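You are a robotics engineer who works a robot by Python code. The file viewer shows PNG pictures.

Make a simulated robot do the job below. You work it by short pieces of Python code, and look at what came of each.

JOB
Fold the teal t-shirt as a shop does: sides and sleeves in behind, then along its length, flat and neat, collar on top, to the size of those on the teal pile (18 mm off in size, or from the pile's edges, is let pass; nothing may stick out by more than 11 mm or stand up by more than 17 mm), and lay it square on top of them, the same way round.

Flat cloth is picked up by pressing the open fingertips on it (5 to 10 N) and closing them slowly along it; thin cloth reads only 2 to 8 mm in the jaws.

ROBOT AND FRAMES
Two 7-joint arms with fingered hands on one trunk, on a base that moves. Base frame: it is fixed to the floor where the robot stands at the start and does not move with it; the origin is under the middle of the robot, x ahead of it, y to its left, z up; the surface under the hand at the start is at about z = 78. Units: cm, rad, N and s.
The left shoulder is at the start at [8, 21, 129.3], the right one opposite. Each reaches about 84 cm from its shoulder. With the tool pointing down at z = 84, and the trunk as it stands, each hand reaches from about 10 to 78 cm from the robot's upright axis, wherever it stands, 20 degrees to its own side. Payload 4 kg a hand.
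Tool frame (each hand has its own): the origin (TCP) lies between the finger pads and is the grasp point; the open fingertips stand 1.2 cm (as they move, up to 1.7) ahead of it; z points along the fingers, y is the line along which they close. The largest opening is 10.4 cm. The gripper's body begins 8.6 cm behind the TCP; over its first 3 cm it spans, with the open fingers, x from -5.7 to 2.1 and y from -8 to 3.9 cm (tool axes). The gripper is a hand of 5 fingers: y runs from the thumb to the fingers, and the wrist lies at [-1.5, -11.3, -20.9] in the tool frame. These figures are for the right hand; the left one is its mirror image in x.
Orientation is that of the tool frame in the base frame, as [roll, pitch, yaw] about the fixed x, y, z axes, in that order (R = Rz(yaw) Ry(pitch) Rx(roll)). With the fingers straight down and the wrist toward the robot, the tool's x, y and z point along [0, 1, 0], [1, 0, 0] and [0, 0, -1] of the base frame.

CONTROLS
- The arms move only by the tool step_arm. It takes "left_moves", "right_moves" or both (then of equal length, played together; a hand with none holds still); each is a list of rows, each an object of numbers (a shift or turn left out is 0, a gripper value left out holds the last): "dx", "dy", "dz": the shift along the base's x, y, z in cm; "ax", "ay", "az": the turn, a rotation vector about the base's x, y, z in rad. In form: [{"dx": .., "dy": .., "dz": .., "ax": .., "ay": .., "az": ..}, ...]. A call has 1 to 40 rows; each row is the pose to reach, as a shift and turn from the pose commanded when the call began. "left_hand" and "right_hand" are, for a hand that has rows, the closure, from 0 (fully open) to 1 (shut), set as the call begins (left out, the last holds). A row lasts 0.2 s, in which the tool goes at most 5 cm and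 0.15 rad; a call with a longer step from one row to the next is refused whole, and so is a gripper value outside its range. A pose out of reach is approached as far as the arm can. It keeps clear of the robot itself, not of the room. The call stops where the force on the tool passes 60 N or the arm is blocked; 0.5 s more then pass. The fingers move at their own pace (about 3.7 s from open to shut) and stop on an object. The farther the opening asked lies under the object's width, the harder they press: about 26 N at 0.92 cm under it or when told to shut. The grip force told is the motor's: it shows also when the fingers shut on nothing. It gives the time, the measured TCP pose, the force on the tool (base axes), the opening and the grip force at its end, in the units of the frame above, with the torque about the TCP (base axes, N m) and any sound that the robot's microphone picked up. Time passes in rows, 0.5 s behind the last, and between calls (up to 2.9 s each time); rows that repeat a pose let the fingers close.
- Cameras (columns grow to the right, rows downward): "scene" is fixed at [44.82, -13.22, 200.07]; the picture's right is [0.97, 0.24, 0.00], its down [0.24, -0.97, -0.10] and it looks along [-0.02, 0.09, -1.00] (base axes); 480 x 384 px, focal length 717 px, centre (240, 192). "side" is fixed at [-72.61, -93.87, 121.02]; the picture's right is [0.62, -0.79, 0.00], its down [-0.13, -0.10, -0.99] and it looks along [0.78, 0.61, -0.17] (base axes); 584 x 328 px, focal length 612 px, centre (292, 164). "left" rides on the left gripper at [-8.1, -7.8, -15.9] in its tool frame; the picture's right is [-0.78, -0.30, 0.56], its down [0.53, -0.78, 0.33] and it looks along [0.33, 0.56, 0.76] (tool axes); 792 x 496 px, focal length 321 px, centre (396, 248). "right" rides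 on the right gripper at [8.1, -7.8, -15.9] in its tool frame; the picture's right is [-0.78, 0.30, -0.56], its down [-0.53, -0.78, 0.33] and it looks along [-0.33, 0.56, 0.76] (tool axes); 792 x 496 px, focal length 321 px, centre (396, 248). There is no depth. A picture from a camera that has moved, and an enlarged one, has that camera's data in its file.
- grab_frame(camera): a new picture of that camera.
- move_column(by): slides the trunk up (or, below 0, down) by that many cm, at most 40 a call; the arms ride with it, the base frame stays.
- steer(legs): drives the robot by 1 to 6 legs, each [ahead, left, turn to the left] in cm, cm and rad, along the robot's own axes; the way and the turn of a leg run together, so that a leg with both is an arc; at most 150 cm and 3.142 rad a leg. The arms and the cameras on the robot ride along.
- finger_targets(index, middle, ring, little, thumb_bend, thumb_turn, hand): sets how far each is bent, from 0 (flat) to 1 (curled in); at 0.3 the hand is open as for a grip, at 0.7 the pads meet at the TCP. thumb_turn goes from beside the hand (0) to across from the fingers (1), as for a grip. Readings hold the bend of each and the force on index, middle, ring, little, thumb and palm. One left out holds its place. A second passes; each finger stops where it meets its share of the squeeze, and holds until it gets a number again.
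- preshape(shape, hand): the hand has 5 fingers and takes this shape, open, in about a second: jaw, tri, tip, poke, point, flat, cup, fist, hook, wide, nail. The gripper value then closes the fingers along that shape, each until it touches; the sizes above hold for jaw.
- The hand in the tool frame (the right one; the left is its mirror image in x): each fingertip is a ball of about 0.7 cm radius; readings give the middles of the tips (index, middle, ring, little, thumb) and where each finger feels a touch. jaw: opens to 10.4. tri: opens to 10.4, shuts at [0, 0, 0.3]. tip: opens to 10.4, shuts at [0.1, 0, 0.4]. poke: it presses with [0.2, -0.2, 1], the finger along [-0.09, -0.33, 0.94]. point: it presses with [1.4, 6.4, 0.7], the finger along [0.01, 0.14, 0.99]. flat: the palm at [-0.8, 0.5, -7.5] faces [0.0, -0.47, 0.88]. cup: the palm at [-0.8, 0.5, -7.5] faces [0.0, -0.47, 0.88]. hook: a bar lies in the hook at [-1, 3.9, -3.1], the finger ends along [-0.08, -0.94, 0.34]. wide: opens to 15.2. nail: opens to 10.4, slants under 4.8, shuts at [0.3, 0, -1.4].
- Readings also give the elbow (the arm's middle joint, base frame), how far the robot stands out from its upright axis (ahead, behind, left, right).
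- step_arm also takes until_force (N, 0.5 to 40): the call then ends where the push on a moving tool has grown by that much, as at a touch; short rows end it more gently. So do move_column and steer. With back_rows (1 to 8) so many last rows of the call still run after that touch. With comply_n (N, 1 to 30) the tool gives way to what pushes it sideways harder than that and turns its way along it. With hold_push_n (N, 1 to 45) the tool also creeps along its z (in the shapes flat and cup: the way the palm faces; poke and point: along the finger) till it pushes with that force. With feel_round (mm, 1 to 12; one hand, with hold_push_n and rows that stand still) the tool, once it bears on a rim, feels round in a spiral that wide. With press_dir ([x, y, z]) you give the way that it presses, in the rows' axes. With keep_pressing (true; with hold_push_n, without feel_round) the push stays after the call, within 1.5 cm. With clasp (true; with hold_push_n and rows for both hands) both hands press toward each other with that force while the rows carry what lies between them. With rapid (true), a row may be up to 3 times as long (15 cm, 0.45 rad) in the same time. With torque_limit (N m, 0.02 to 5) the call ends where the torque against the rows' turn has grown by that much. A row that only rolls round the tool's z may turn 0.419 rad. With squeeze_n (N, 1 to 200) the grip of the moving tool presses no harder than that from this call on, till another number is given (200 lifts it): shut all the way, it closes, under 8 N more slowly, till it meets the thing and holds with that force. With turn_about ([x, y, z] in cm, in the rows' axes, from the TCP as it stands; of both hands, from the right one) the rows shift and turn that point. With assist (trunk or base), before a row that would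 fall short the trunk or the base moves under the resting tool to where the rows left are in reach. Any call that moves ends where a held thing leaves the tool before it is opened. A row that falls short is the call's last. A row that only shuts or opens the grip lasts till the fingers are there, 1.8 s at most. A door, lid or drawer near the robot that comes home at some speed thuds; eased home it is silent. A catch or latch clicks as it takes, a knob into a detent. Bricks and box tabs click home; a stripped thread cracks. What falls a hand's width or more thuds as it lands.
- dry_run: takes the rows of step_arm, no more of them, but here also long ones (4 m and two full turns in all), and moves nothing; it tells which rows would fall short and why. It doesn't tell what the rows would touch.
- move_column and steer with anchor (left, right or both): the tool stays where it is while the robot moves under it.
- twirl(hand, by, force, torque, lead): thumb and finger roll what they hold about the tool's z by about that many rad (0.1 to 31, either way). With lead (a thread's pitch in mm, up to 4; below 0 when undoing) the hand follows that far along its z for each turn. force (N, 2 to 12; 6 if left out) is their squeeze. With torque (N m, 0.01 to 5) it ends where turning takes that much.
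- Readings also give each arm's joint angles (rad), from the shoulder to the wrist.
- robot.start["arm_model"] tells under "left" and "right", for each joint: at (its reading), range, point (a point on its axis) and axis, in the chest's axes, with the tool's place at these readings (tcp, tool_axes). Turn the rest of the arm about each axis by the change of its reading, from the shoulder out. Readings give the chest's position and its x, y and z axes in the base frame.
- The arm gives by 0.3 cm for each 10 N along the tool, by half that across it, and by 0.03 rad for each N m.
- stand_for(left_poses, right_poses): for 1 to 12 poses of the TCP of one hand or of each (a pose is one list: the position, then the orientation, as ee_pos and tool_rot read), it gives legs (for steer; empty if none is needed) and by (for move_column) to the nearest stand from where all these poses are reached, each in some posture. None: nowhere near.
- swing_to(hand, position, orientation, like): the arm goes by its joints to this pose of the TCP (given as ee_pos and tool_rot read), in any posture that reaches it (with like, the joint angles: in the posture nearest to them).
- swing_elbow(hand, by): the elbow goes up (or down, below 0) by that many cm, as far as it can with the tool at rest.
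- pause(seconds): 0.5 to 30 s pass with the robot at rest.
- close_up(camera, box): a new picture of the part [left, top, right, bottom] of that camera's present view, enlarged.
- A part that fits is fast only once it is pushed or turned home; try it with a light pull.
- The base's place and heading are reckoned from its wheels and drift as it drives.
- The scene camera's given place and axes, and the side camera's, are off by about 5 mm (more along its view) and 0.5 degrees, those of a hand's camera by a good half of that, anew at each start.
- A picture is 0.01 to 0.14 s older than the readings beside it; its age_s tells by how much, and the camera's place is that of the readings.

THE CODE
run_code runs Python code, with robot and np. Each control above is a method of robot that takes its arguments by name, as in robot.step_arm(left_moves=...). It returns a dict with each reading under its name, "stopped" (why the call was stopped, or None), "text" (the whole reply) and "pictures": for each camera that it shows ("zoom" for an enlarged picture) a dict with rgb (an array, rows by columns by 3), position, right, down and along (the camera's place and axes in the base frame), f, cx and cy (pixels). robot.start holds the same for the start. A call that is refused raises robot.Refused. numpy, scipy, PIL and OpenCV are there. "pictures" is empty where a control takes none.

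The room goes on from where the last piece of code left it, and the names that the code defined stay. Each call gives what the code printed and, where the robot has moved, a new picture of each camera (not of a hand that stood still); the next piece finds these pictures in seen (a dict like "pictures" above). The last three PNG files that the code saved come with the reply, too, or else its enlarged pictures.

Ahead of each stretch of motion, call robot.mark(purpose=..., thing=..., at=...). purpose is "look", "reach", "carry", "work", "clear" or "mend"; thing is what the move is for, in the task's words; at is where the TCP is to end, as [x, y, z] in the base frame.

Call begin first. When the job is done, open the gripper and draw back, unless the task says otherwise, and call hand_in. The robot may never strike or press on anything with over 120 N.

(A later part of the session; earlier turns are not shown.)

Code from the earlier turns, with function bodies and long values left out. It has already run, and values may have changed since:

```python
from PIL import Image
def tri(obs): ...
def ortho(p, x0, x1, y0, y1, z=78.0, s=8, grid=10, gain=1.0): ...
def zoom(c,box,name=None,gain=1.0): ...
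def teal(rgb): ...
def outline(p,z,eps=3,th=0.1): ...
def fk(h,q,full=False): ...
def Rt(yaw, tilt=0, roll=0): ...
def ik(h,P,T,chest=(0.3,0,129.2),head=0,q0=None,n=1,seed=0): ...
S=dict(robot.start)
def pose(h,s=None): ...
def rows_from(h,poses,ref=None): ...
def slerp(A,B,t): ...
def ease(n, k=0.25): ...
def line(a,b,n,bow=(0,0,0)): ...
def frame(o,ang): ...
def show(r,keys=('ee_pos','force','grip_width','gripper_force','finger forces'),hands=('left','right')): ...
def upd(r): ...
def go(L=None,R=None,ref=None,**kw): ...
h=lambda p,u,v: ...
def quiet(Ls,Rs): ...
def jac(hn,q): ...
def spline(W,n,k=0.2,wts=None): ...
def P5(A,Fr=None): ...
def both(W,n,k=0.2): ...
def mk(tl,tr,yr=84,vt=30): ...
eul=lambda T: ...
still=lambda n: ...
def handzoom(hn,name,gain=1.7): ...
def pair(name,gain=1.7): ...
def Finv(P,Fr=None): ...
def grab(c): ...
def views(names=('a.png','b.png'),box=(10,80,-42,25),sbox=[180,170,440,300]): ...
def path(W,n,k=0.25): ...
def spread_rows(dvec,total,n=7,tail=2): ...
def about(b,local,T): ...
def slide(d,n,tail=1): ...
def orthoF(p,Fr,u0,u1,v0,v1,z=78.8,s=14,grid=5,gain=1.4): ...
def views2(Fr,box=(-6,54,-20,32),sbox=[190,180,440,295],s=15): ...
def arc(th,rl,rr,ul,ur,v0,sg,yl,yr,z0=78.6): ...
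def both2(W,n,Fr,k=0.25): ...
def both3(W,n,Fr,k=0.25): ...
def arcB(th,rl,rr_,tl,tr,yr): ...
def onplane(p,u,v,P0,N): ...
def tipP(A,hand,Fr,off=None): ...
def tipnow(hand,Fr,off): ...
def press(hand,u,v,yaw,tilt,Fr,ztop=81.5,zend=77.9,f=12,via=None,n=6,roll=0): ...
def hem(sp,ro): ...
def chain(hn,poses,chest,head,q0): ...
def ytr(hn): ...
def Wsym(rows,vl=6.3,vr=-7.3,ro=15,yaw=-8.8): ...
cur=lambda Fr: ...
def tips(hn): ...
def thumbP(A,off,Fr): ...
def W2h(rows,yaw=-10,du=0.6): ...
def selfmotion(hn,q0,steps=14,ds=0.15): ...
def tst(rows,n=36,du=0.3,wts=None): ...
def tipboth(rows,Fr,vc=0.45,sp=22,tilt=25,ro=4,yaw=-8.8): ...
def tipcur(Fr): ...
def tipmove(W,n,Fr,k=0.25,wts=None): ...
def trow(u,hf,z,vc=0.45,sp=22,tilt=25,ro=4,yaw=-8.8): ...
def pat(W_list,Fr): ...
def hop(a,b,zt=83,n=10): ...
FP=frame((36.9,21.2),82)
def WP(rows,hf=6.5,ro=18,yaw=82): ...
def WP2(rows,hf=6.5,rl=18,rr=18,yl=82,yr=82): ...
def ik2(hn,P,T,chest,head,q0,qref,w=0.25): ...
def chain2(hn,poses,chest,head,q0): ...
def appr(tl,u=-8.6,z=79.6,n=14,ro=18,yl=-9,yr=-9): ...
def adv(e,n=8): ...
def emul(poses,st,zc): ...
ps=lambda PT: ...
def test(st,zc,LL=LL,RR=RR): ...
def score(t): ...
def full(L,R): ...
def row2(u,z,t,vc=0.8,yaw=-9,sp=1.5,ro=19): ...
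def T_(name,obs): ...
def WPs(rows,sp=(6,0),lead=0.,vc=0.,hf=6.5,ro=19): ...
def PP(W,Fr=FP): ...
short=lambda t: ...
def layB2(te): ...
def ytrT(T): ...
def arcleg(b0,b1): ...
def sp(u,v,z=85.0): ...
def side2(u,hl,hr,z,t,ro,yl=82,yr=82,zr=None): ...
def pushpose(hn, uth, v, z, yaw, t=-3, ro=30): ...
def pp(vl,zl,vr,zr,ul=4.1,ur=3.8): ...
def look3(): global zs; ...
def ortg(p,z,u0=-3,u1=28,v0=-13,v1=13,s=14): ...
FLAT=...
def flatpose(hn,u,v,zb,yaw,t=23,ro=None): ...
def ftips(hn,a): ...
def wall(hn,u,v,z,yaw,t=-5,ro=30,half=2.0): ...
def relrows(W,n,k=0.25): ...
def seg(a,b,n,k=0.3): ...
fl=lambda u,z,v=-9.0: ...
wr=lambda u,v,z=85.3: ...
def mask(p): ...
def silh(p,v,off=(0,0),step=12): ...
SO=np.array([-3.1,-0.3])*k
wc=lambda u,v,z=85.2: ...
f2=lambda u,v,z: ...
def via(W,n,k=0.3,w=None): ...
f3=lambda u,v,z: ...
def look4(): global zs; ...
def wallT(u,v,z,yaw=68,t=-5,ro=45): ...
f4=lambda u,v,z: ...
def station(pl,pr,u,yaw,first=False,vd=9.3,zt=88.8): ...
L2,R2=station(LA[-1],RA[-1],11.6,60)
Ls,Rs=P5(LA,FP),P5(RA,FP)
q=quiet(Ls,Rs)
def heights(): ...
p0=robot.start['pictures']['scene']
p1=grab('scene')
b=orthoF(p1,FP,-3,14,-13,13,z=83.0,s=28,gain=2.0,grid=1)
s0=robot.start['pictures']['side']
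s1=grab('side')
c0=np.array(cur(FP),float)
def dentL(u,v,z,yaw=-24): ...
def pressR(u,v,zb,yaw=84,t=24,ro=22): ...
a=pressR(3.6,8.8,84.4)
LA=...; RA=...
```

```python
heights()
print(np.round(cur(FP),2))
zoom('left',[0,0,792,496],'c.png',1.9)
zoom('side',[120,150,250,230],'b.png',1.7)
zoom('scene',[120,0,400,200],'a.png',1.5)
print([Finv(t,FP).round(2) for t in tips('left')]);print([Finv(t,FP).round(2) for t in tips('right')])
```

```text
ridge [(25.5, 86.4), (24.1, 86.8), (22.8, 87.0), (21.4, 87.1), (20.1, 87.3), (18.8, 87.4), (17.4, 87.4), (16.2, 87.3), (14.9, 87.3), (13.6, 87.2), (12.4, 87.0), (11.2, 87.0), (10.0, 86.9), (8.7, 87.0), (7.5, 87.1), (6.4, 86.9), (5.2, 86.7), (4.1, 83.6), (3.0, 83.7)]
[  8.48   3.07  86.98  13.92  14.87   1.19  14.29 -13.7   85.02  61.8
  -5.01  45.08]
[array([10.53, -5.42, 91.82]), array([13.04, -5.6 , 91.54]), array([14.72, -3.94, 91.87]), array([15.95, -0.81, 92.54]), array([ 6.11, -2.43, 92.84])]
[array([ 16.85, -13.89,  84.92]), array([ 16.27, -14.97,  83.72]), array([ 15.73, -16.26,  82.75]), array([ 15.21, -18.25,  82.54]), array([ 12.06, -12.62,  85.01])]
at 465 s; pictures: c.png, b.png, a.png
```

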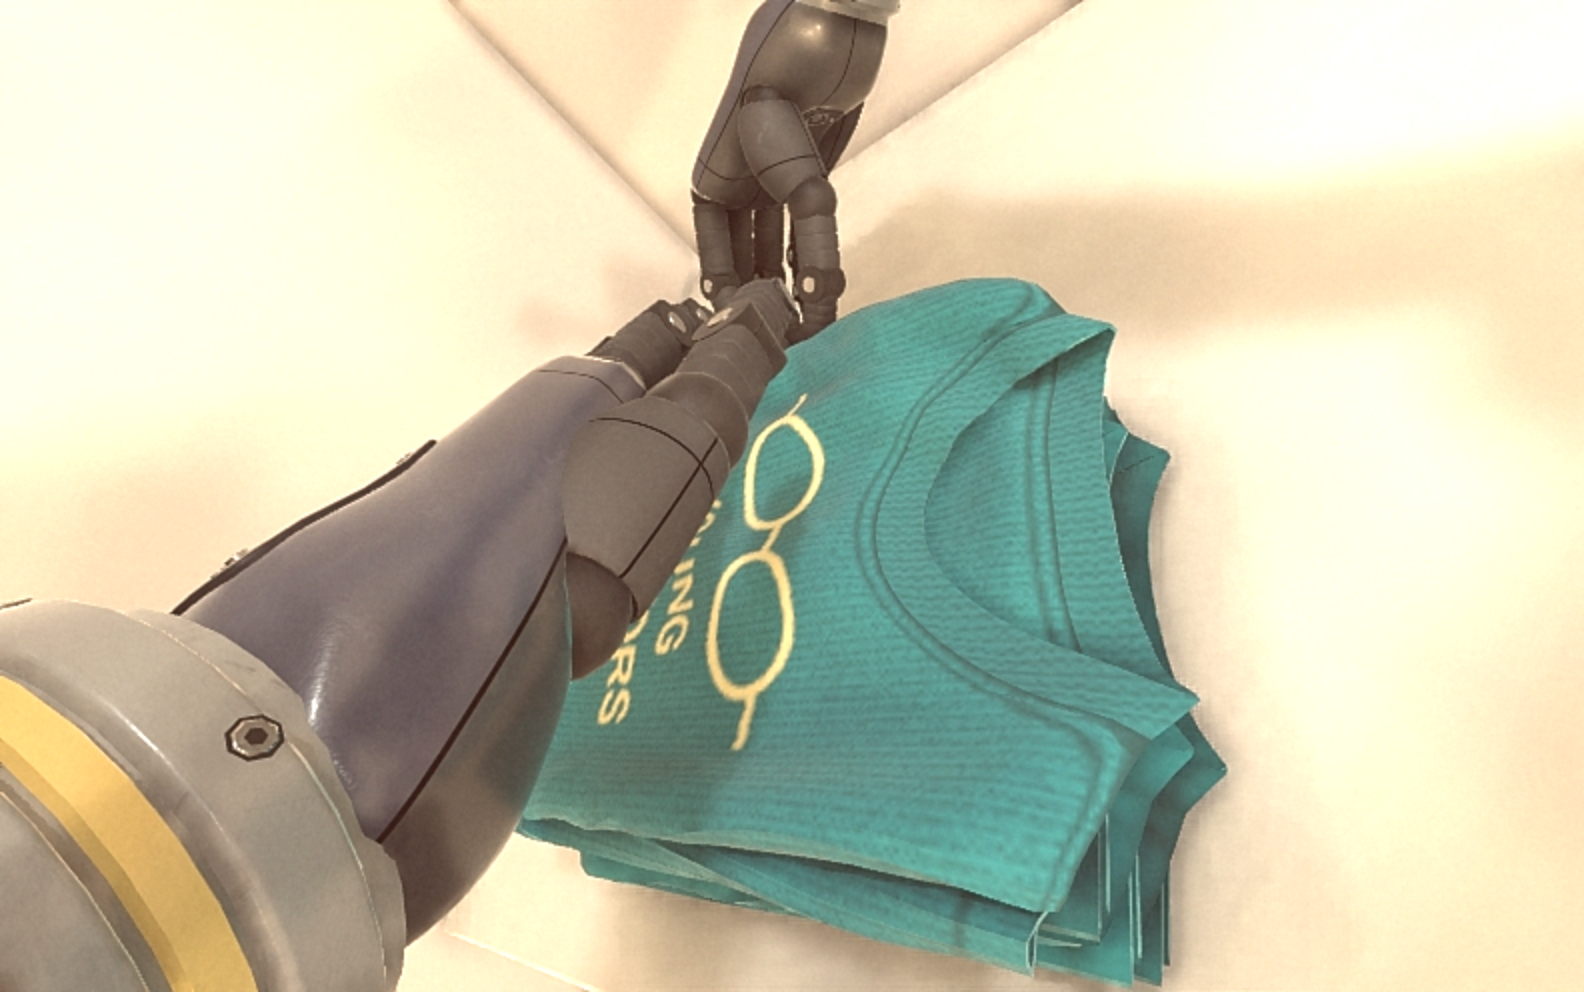

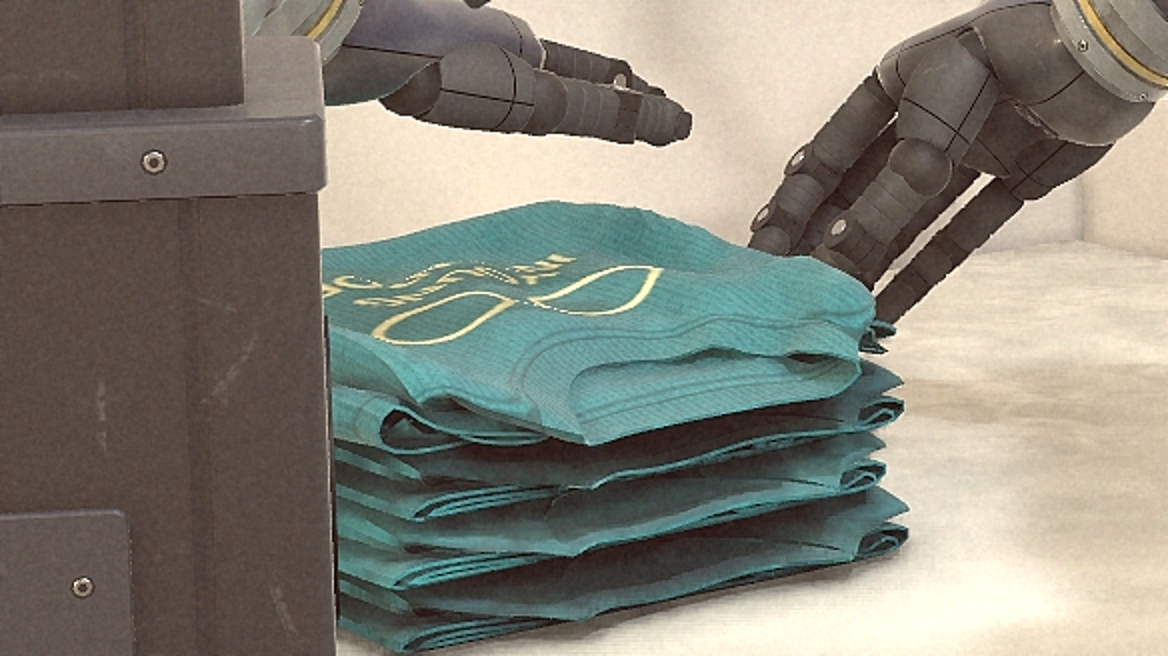

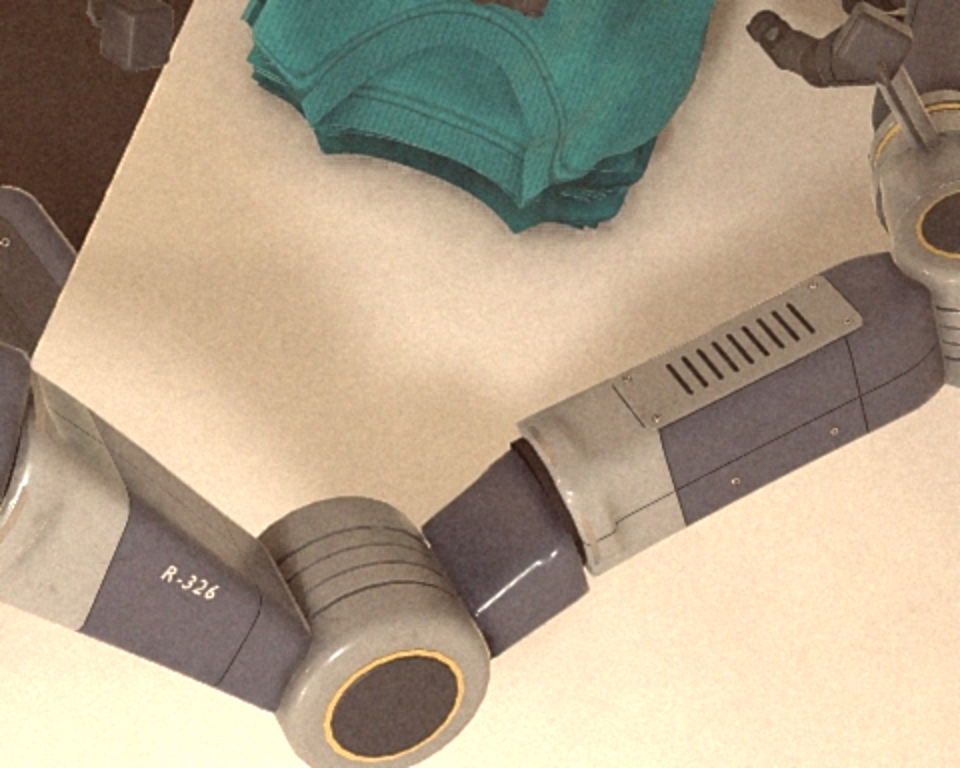

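```python
FLAT['left']=np.array(S['left_fingertips'])
c=cur(FP);pl,pr=c[:6],c[6:]
LA,RA=station(pl,pr,15.4,60,first=True,vd=9.8)
LB,RB=station(LA[-1],RA[-1],18.7,58,vd=9.8)
LC=via([LB[-1],f4(18.6,-8.4,87.6),f4(16.5,-5.5,91)],6,0.25,[1,1])
RC=[RB[-1]]*2+seg(RB[-1],wallT(18.4,12.8,85.3,58),4)
Ls=LA+LB+LC;Rs=RA+RB+RC
print(len(Ls),len(Rs))
print(quiet(P5(Ls,FP),P5(Rs,FP)))
for a in (LA[-1],LB[-1]): print(ftips('left',a))
for a in (RA[6],RB[9]):
    P,T=FP(*a[:3]),Rt(*a[3:]);print([Finv(P+T@np.array(t),FP).round(1).tolist() for t in S['right_fingertips']])
```

```text
39 39
every row is in reach
[[13.0, -8.6, 84.8], [15.5, -8.8, 84.5], [17.2, -7.1, 84.8], [18.4, -4.0, 85.5], [8.6, -5.6, 85.8]]
[[16.3, -8.6, 84.8], [18.8, -8.8, 84.5], [20.5, -7.1, 84.8], [21.7, -4.0, 85.5], [11.9, -5.6, 85.8]]
[[20.1, -11.2, 85.0], [19.5, -12.3, 83.8], [19.0, -13.6, 82.8], [18.4, -15.5, 82.6], [15.4, -9.8, 85.0]]
[[23.4, -11.4, 85.0], [22.8, -12.4, 83.8], [22.1, -13.7, 82.8], [21.5, -15.6, 82.6], [18.7, -9.8, 85.0]]
at 465 s; pictures: scene, side
```

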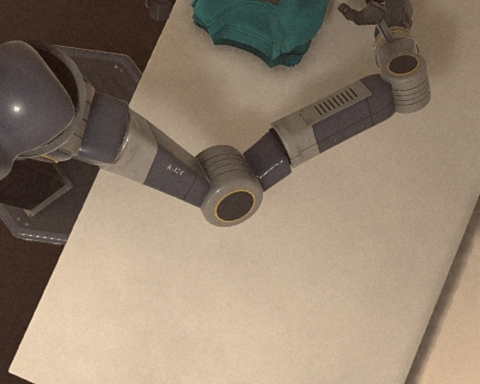

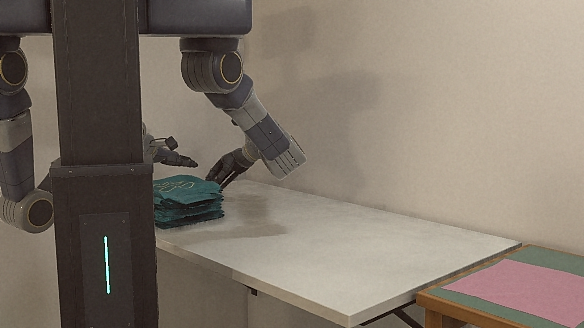

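```python
robot.mark(purpose='work',thing='teal t-shirt',at=[float(x) for x in FP(*LB[-1][:3])])
r=go(P5(Ls,FP),P5(Rs,FP))
heights();look4()
```

```text
t 473.6 stopped None chest [-2.87, 4.46, 119.42]
  left {'ee_pos': [35.4, 33.41, 87.13], 'force': [0.7, -1.4, 0.8], 'grip_width': 9.59, 'gripper_force': 0.2, 'finger forces': [0.1, 0.0, 0.0, 0.0, 0.0, 0.1]}
  right {'ee_pos': [53.65, 39.62, 85.29], 'force': [0.8, 2.7, 0.6], 'grip_width': 3.27, 'gripper_force': 0.0, 'finger forces': [0.1, 0.0, 0.1, 0.0, 0.0, 0.0]}
ridge [(25.5, 86.4), (24.1, 86.8), (22.7, 87.1), (21.4, 87.1), (20.1, 86.9), (18.8, 86.8), (17.5, 86.9), (16.2, 86.8), (14.9, 86.8), (13.7, 86.9), (12.4, 87.0), (11.2, 87.0), (9.9, 87.0), (8.7, 87.1), (7.5, 87.2), (6.4, 87.0), (5.2, 86.8), (4.0, 85.5), (3.0, 83.7)]
at 474 s; pictures: scene, right, left, side, a.png, b.png, c.png
```

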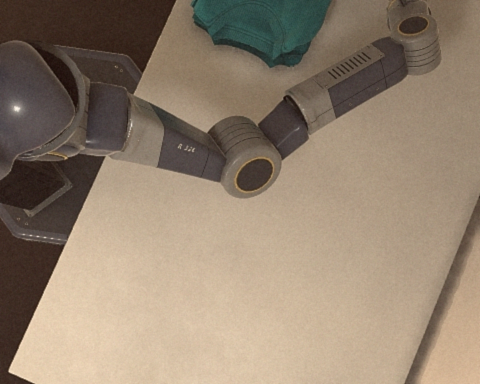

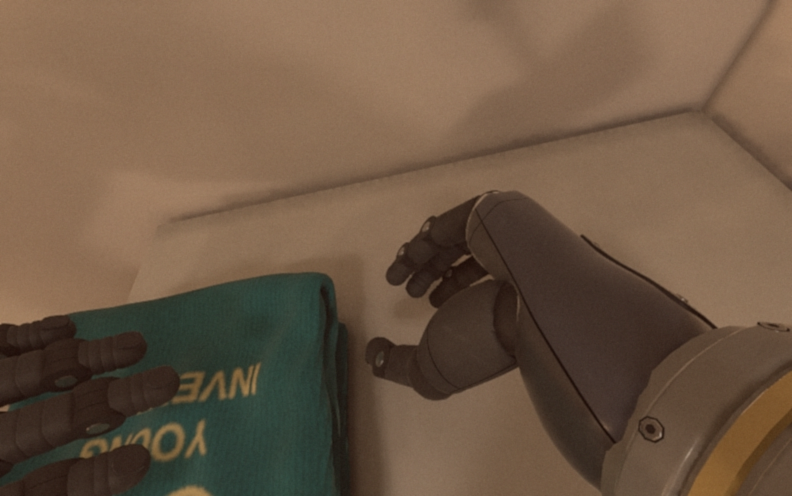

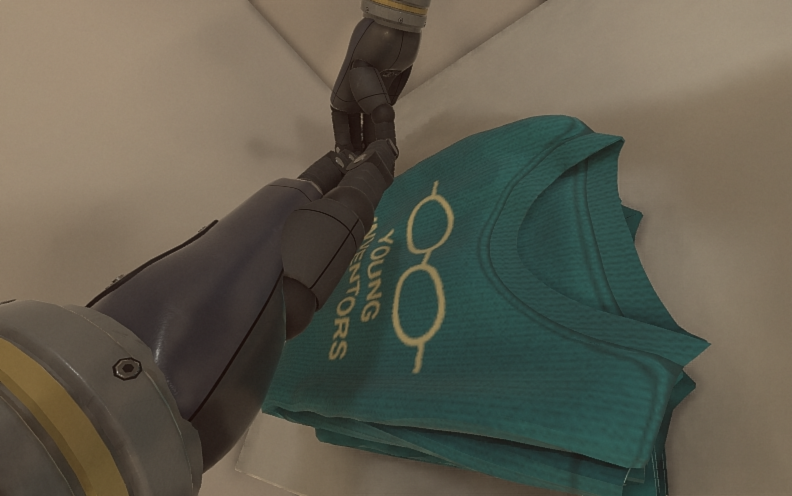

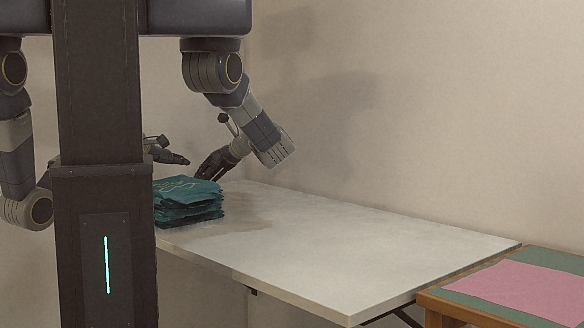

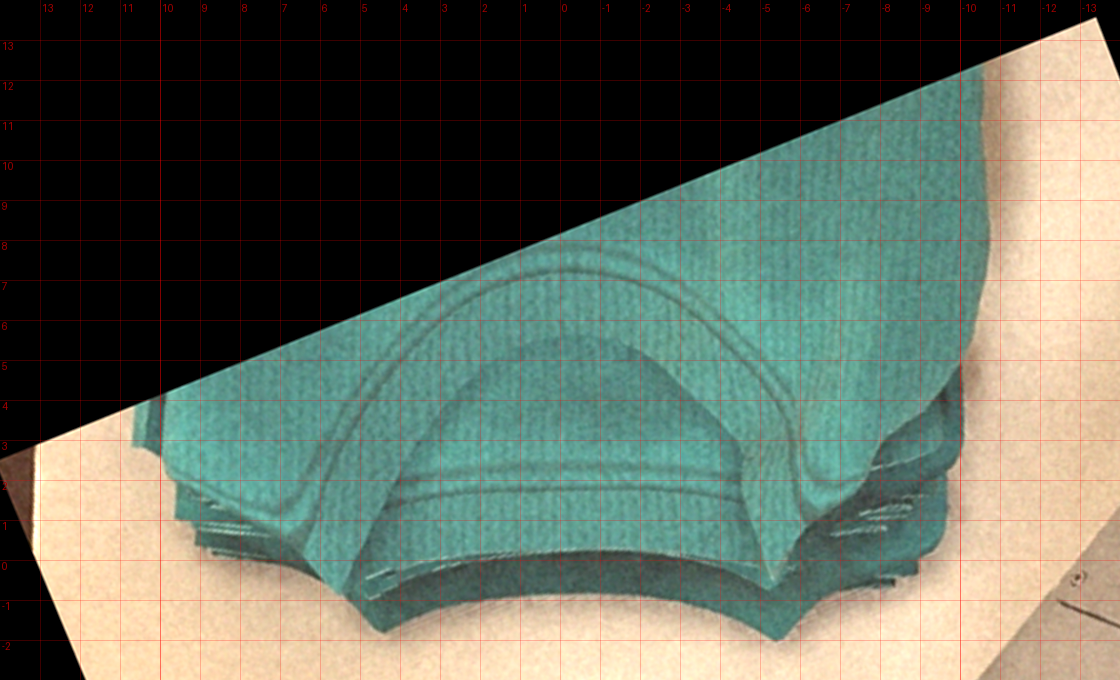

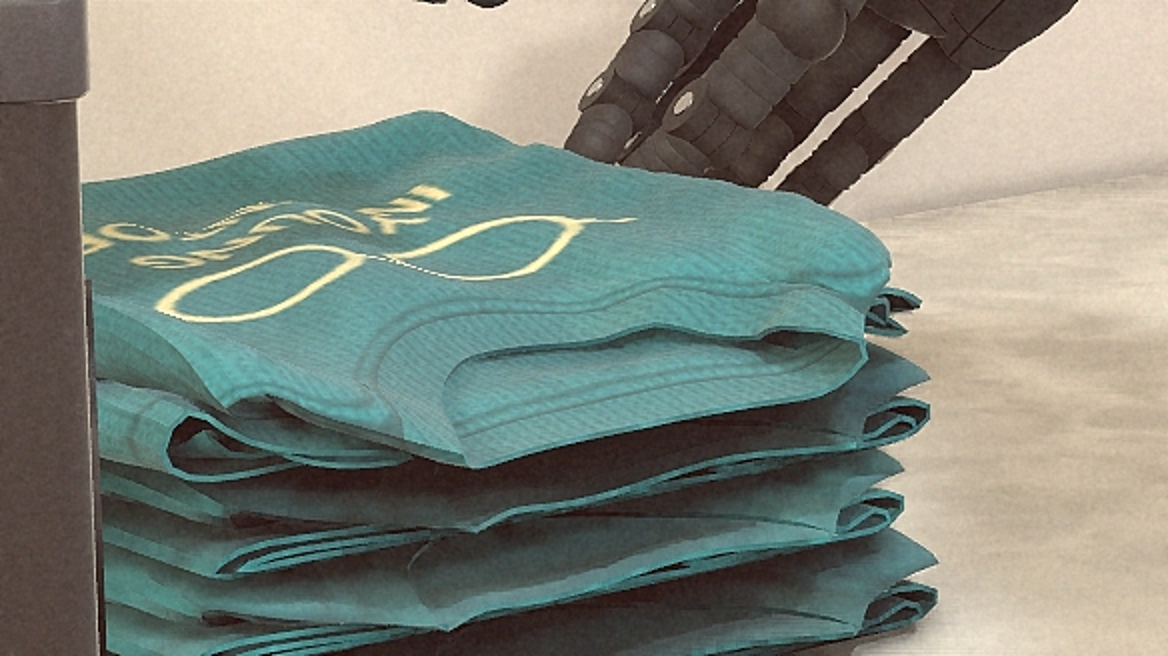

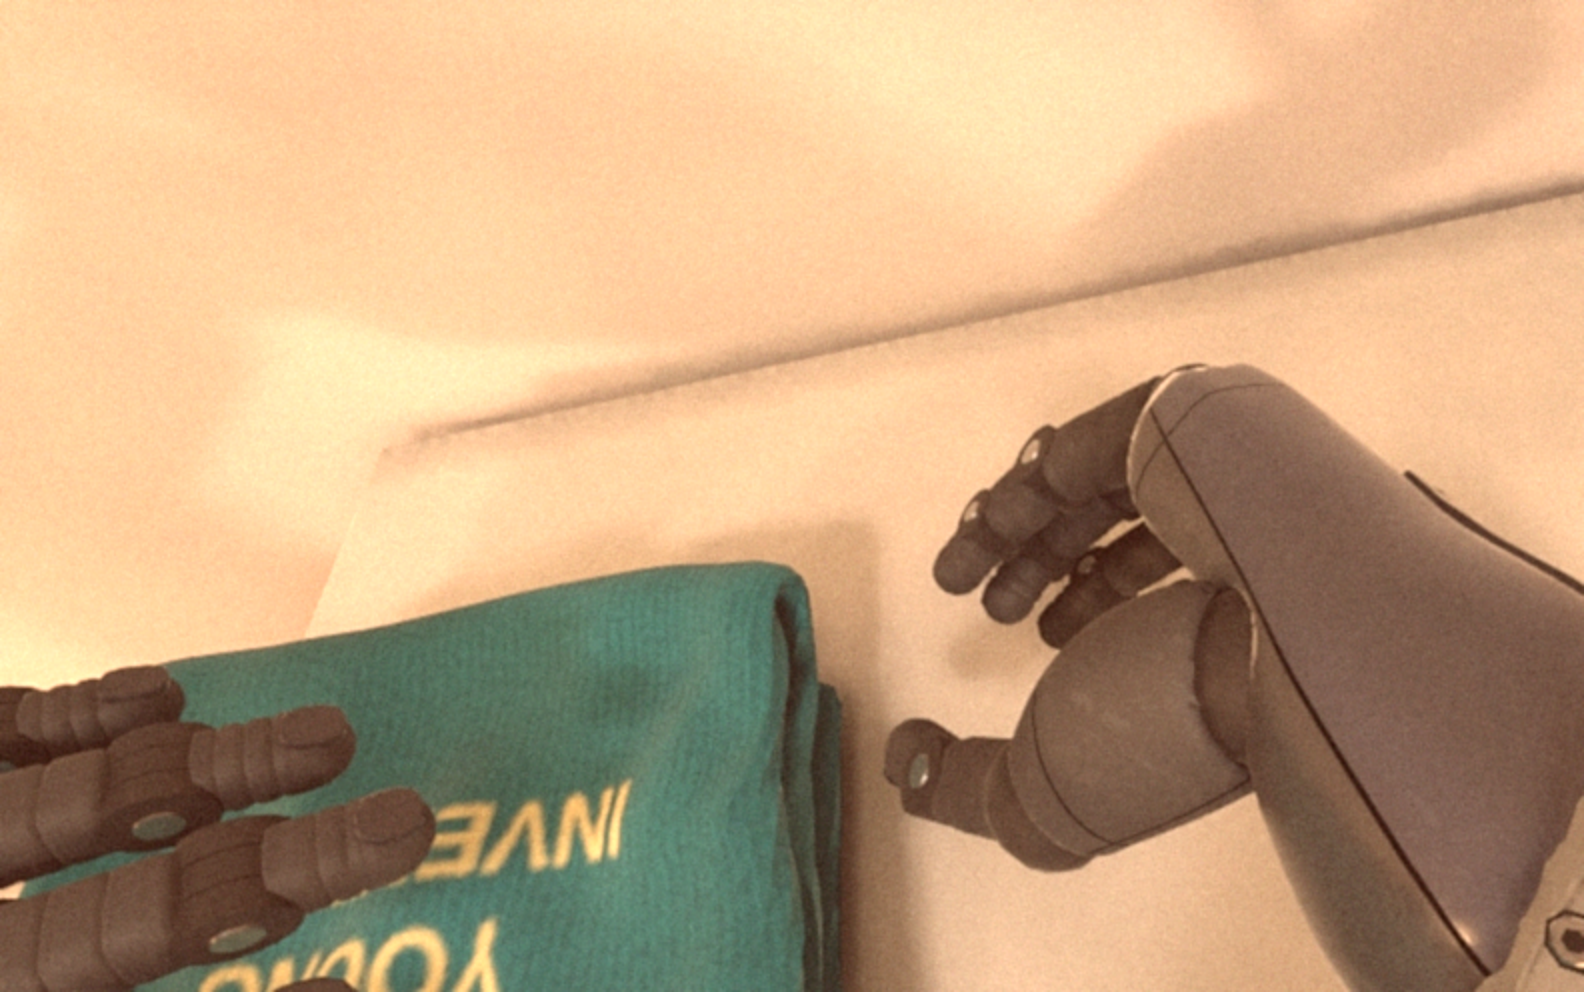

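```python
c=cur(FP);pl,pr=c[:6],c[6:]
dL=lambda u,v,z,yaw=12:flatpose('left',u,v,z-0.7,yaw,15,ro=3)
def rtips(a):
    P,T=FP(*a[:3]),Rt(*a[3:]);return [Finv(P+T@np.array(t),FP).round(1).tolist() for t in S['right_fingertips']]
print(ftips('left',dL(5.8,9.5,85.0)))
for t,ro in ((24,22),(24,12),(15,10),(0,8)):
    print(t,ro,rtips(pressR(4.5,8.8,84.3,84,t,ro)))
Ls=via([pl,dL(11,6,91.5),dL(6.3,12.8,89),dL(5.8,12.6,85.2)],14,0.25,[1,1,0.7])
Rs=via([pr,wallT(17,12.5,90,62,0,40),pressR(9,0,92.5,76,16,26),pressR(4.5,7.8,89.5,84,24,18)],14,0.25,[0.7,1,1])
print(quiet(P5(Ls,FP),P5(Rs,FP)))
for a,b in zip(Ls,Rs): print(ftips('left',a)[1],rtips(b)[4],rtips(b)[2],rtips(b)[3])
```

```text
[[3.3, 9.7, 85.2], [5.8, 9.5, 85.0], [7.5, 11.1, 85.4], [8.8, 14.2, 86.1], [-1.1, 12.8, 86.1]]
24 22 [[9.0, 9.6, 87.2], [9.3, 8.0, 86.6], [9.5, 6.3, 86.3], [9.5, 4.4, 86.9], [4.5, 8.8, 85.0]]
24 12 [[9.1, 9.6, 87.1], [9.2, 7.9, 86.8], [9.3, 6.2, 86.7], [9.2, 4.4, 87.7], [4.5, 8.8, 85.0]]
15 10 [[9.4, 9.6, 86.4], [9.4, 7.9, 86.0], [9.5, 6.2, 86.0], [9.5, 4.4, 87.1], [4.5, 8.8, 85.0]]
0 8 [[9.5, 9.6, 85.0], [9.5, 7.9, 84.8], [9.6, 6.2, 84.8], [9.9, 4.4, 85.9], [4.5, 8.8, 85.0]]
every row is in reach
[16.1, -4.5, 91.7] [18.3, -12.8, 85.8] [21.8, -16.7, 83.6] [21.2, -18.6, 83.4]
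[15.3, -2.7, 91.7] [18.1, -12.8, 86.9] [21.8, -16.7, 84.8] [21.2, -18.6, 84.6]
[14.1, -0.2, 91.7] [17.8, -12.7, 88.3] [21.5, -16.6, 86.4] [20.9, -18.6, 86.3]
[12.8, 2.5, 91.6] [17.2, -12.5, 89.7] [21.1, -16.4, 88.0] [20.6, -18.4, 88.0]
[11.6, 4.9, 91.6] [16.1, -11.6, 90.8] [20.2, -15.4, 89.5] [19.8, -17.4, 89.6]
[10.4, 7.0, 91.4] [14.2, -8.7, 91.9] [18.5, -12.3, 91.1] [18.2, -14.4, 91.3]
[9.0, 9.2, 91.0] [11.9, -4.9, 92.7] [16.5, -8.3, 92.5] [16.2, -10.3, 92.8]
[7.7, 11.1, 90.4] [9.8, -1.3, 93.2] [14.5, -4.5, 93.4] [14.4, -6.5, 93.9]
[6.7, 12.4, 89.6] [8.3, 1.1, 93.1] [13.2, -1.9, 93.7] [13.0, -3.9, 94.3]
[6.2, 12.8, 88.8] [7.1, 3.2, 92.8] [12.0, 0.4, 93.6] [11.9, -1.6, 94.3]
[6.0, 12.8, 87.7] [6.0, 5.1, 92.1] [10.9, 2.4, 93.3] [10.8, 0.4, 94.0]
[5.8, 12.7, 86.5] [5.2, 6.6, 91.3] [10.1, 3.9, 92.6] [10.0, 2.0, 93.4]
[5.8, 12.6, 85.6] [4.7, 7.4, 90.6] [9.6, 4.8, 92.0] [9.6, 2.9, 92.8]
[5.8, 12.6, 85.2] [4.5, 7.8, 90.2] [9.4, 5.2, 91.7] [9.4, 3.3, 92.4]
at 474 s; pictures: scene, side
```

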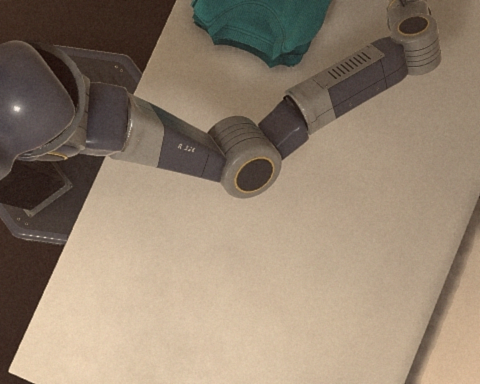

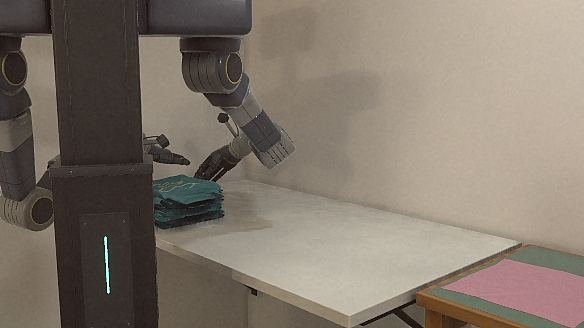

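```python
Ls=via([pl,dL(11,6,91.5),dL(6.3,12.8,89),dL(5.8,12.6,85.2)],16,0.25,[1,1,0.7])
Rs=via([pr,wallT(17,12.5,90,62,0,40),pressR(9,0,92.5,76,16,26),pressR(4.5,7.8,89.5,84,24,18)],16,0.25,[0.7,1,1])
robot.mark(purpose='reach',thing='teal t-shirt',at=[float(x) for x in FP(*Ls[-1][:3])])
r=go(P5(Ls,FP),P5(Rs,FP))
print([Finv(t,FP).round(2) for t in tips('left')]);print([Finv(t,FP).round(2) for t in tips('right')])
zoom('left',[300,60,792,420],'a.png',1.9)
zoom('side',[140,160,240,220],'b.png',1.7)
zoom('right',[0,40,792,496],'c.png',2.0)
```

```text
t 477.9 stopped None chest [-3.11, 4.39, 119.51]
  left {'ee_pos': [15.97, 25.76, 80.58], 'force': [1.1, 0.5, 0.6], 'grip_width': 9.59, 'gripper_force': 0.1, 'finger forces': [0.1, 0.0, 0.0, 0.0, 0.0, 0.0]}
  right {'ee_pos': [30.09, 28.94, 91.64], 'force': [0.7, 0.9, -0.5], 'grip_width': 3.27, 'gripper_force': 0.0, 'finger forces': [0.0, 0.0, 0.0, 0.0, 0.0, 0.1]}
[array([ 3.27, 12.78, 85.42]), array([ 5.78, 12.55, 85.22]), array([ 7.5 , 14.16, 85.62]), array([ 8.78, 17.25, 86.36]), array([-1.1 , 15.89, 86.32])]
[array([ 9.03,  8.58, 92.46]), array([ 9.25,  6.96, 91.94]), array([ 9.43,  5.28, 91.74]), array([ 9.39,  3.37, 92.52]), array([ 4.49,  7.82, 90.28])]
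at 478 s; pictures: scene, right, left, side, a.png, b.png, c.png
```

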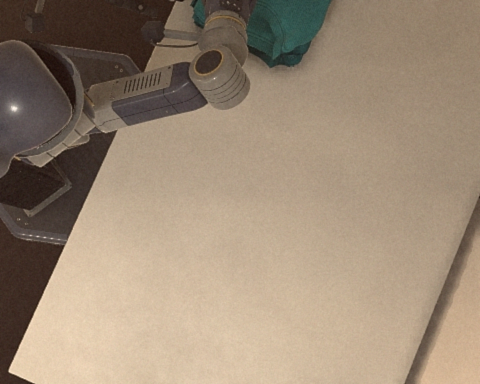

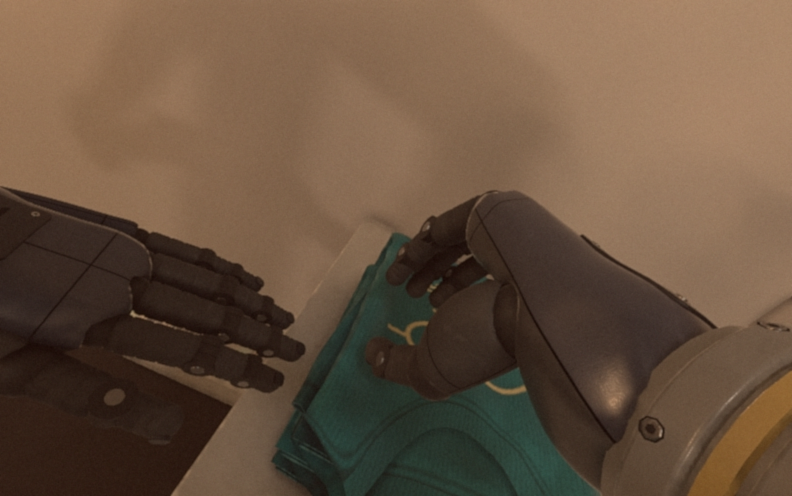

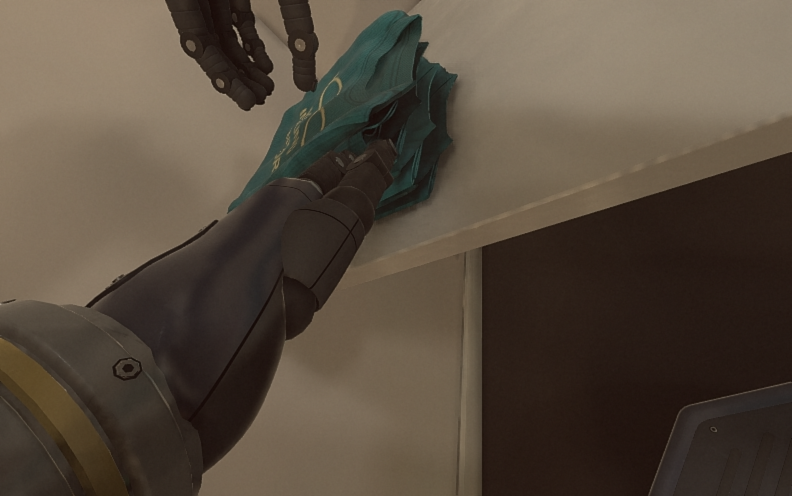

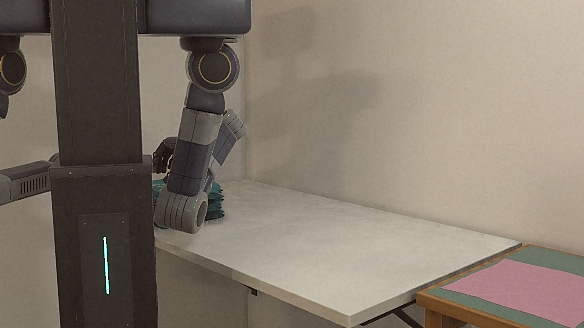

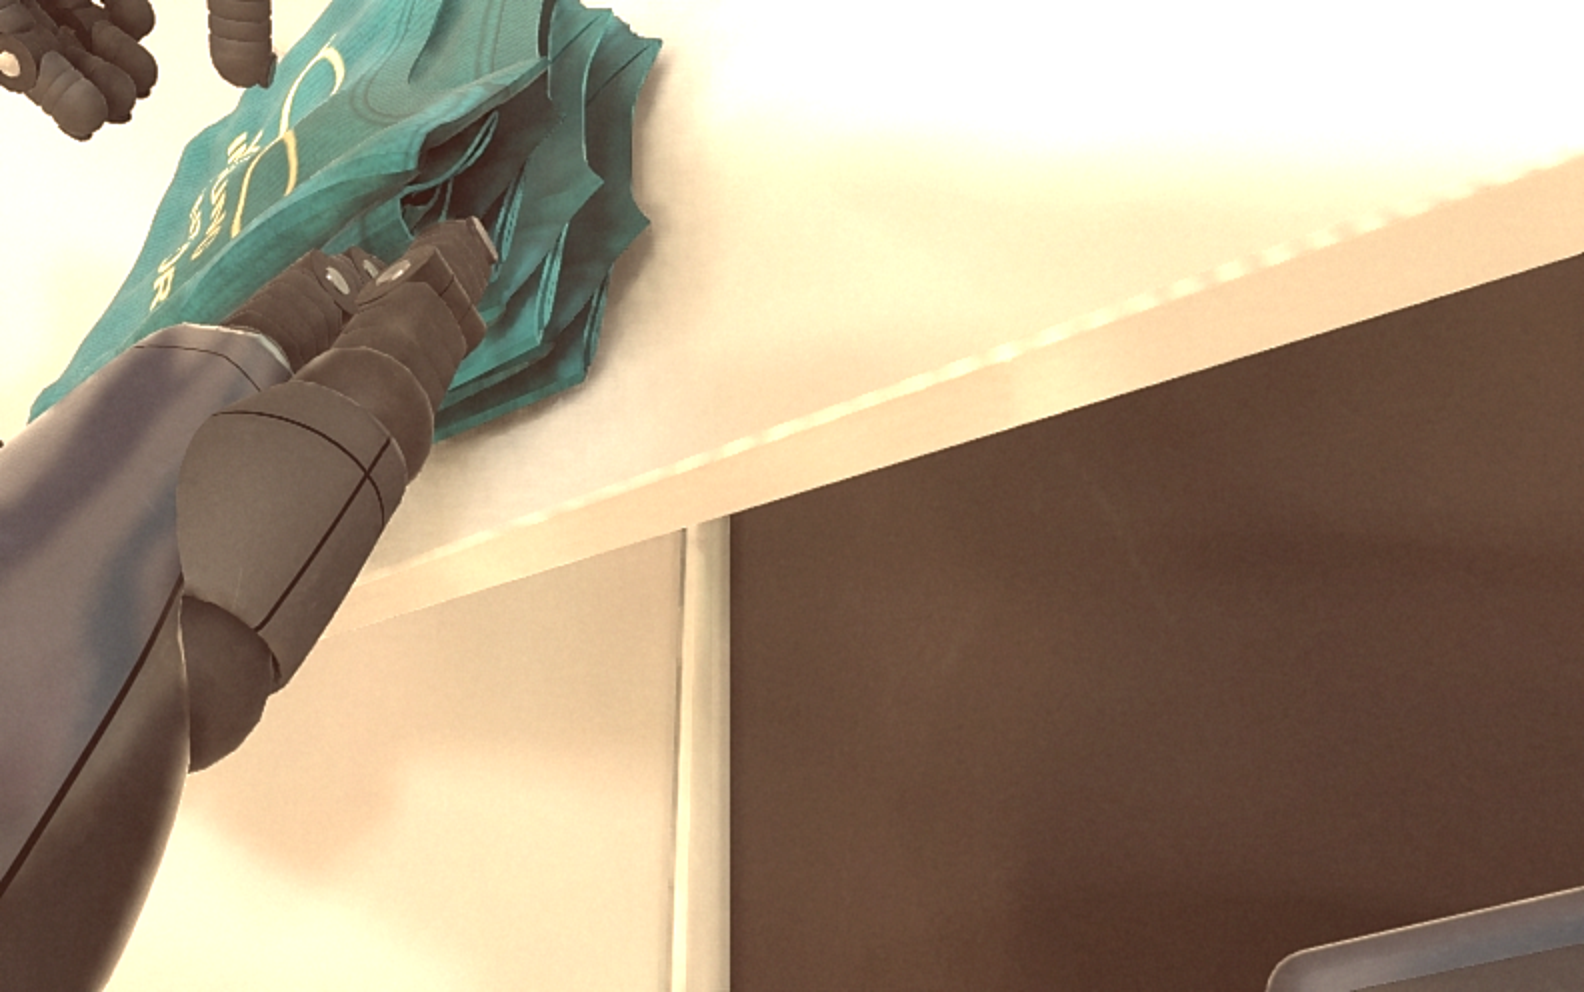

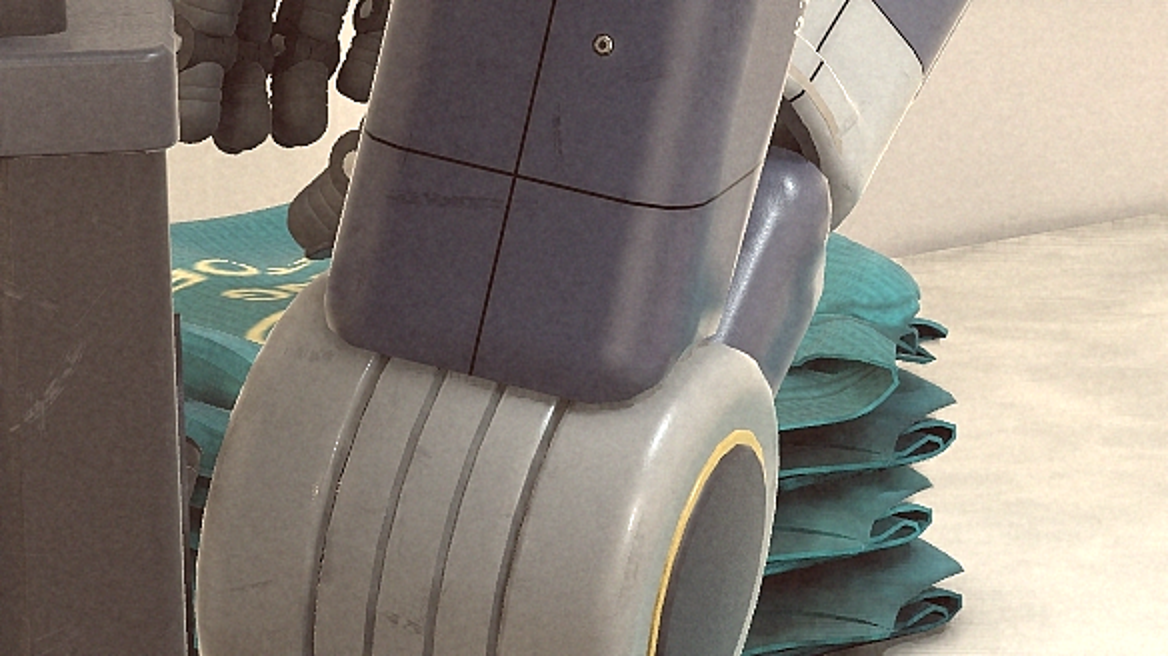

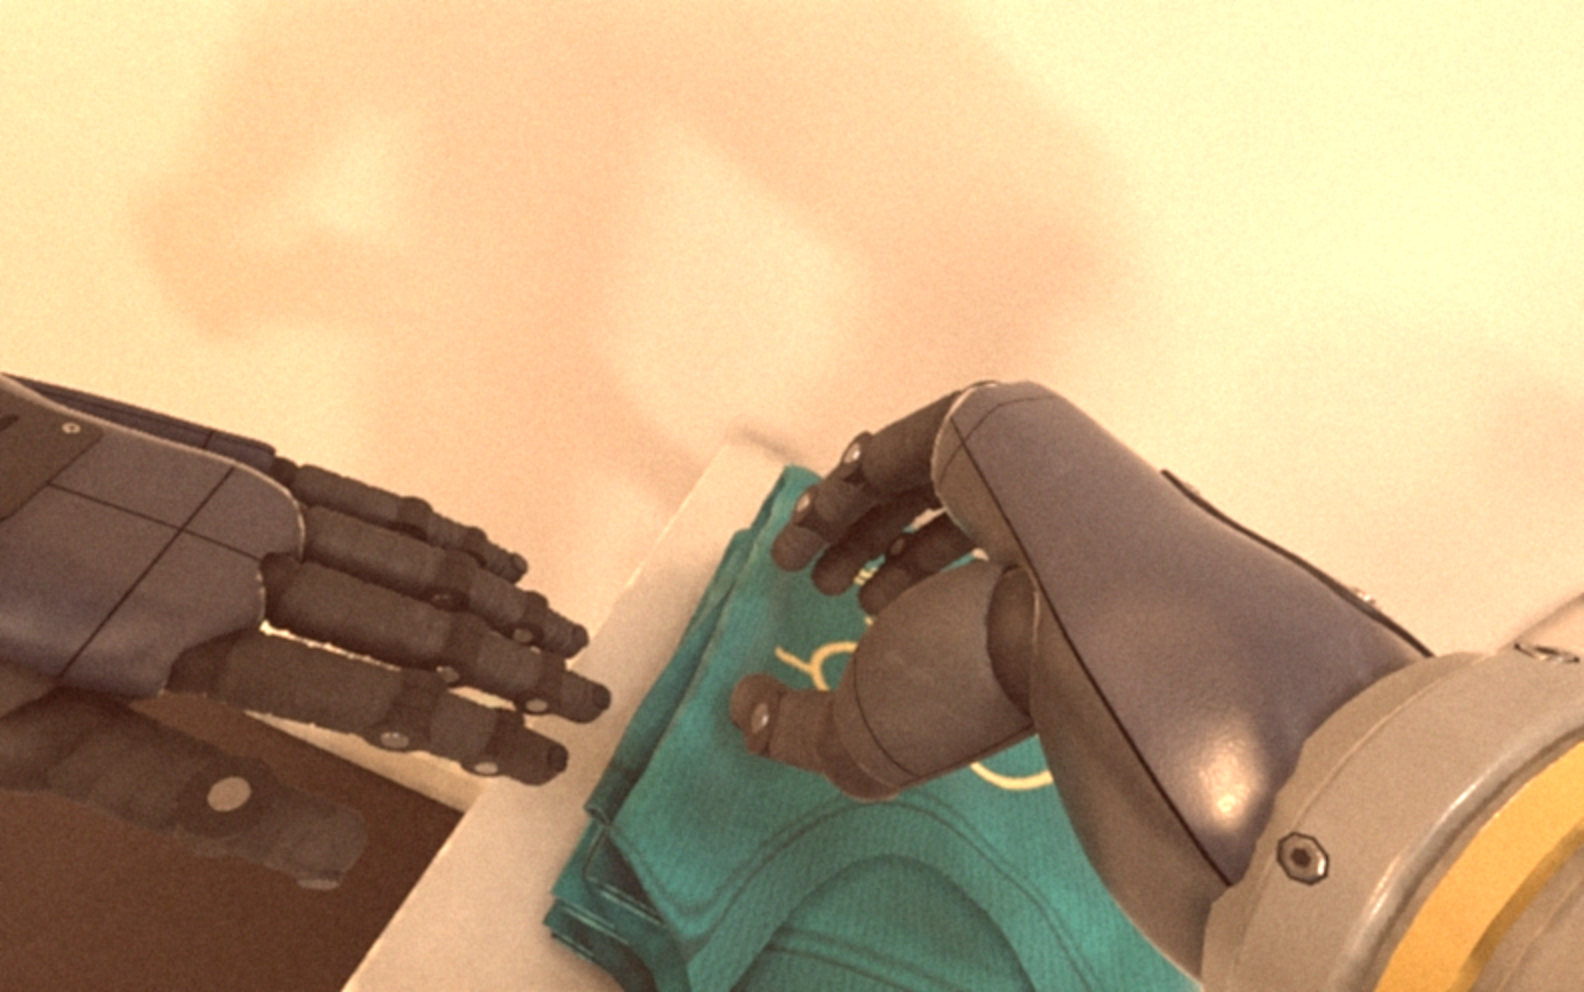

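```python
print({k:v for k,v in S.items() if 'elbow' in k or 'joint' in k})
pz=zoom('right',[230,220,450,496]);print(Finv(np.array(pz['position']),FP))
orthoF(pz,FP,-1,26,4,16,z=85.0,s=40,gain=2.6,grid=1).save('a.png')
zoom('left',[290,60,470,230],'b.png',2.2)
print(Finv(np.array(S['right_elbow']),FP) if 'right_elbow' in S else S.keys())
```

```text
{'left_joint angles': [-0.532, -0.503, -0.271, 2.115, -0.291, -0.726, 0.134], 'left_elbow': [-29.8, 18.5, 94.2], 'right_joint angles': [1.555, -0.216, -1.147, 2.103, 0.85, -1.592, -0.773], 'right_elbow': [11.4, 0.4, 90.4], "left joints allow a turn about the tool's z of": [1.92, -1.396], "right joints allow a turn about the tool's z of": [2.269, -3.491]}
[ -7.69  10.06 104.52]
[-24.15  22.36  90.4 ]
at 478 s; pictures: a.png, b.png
```

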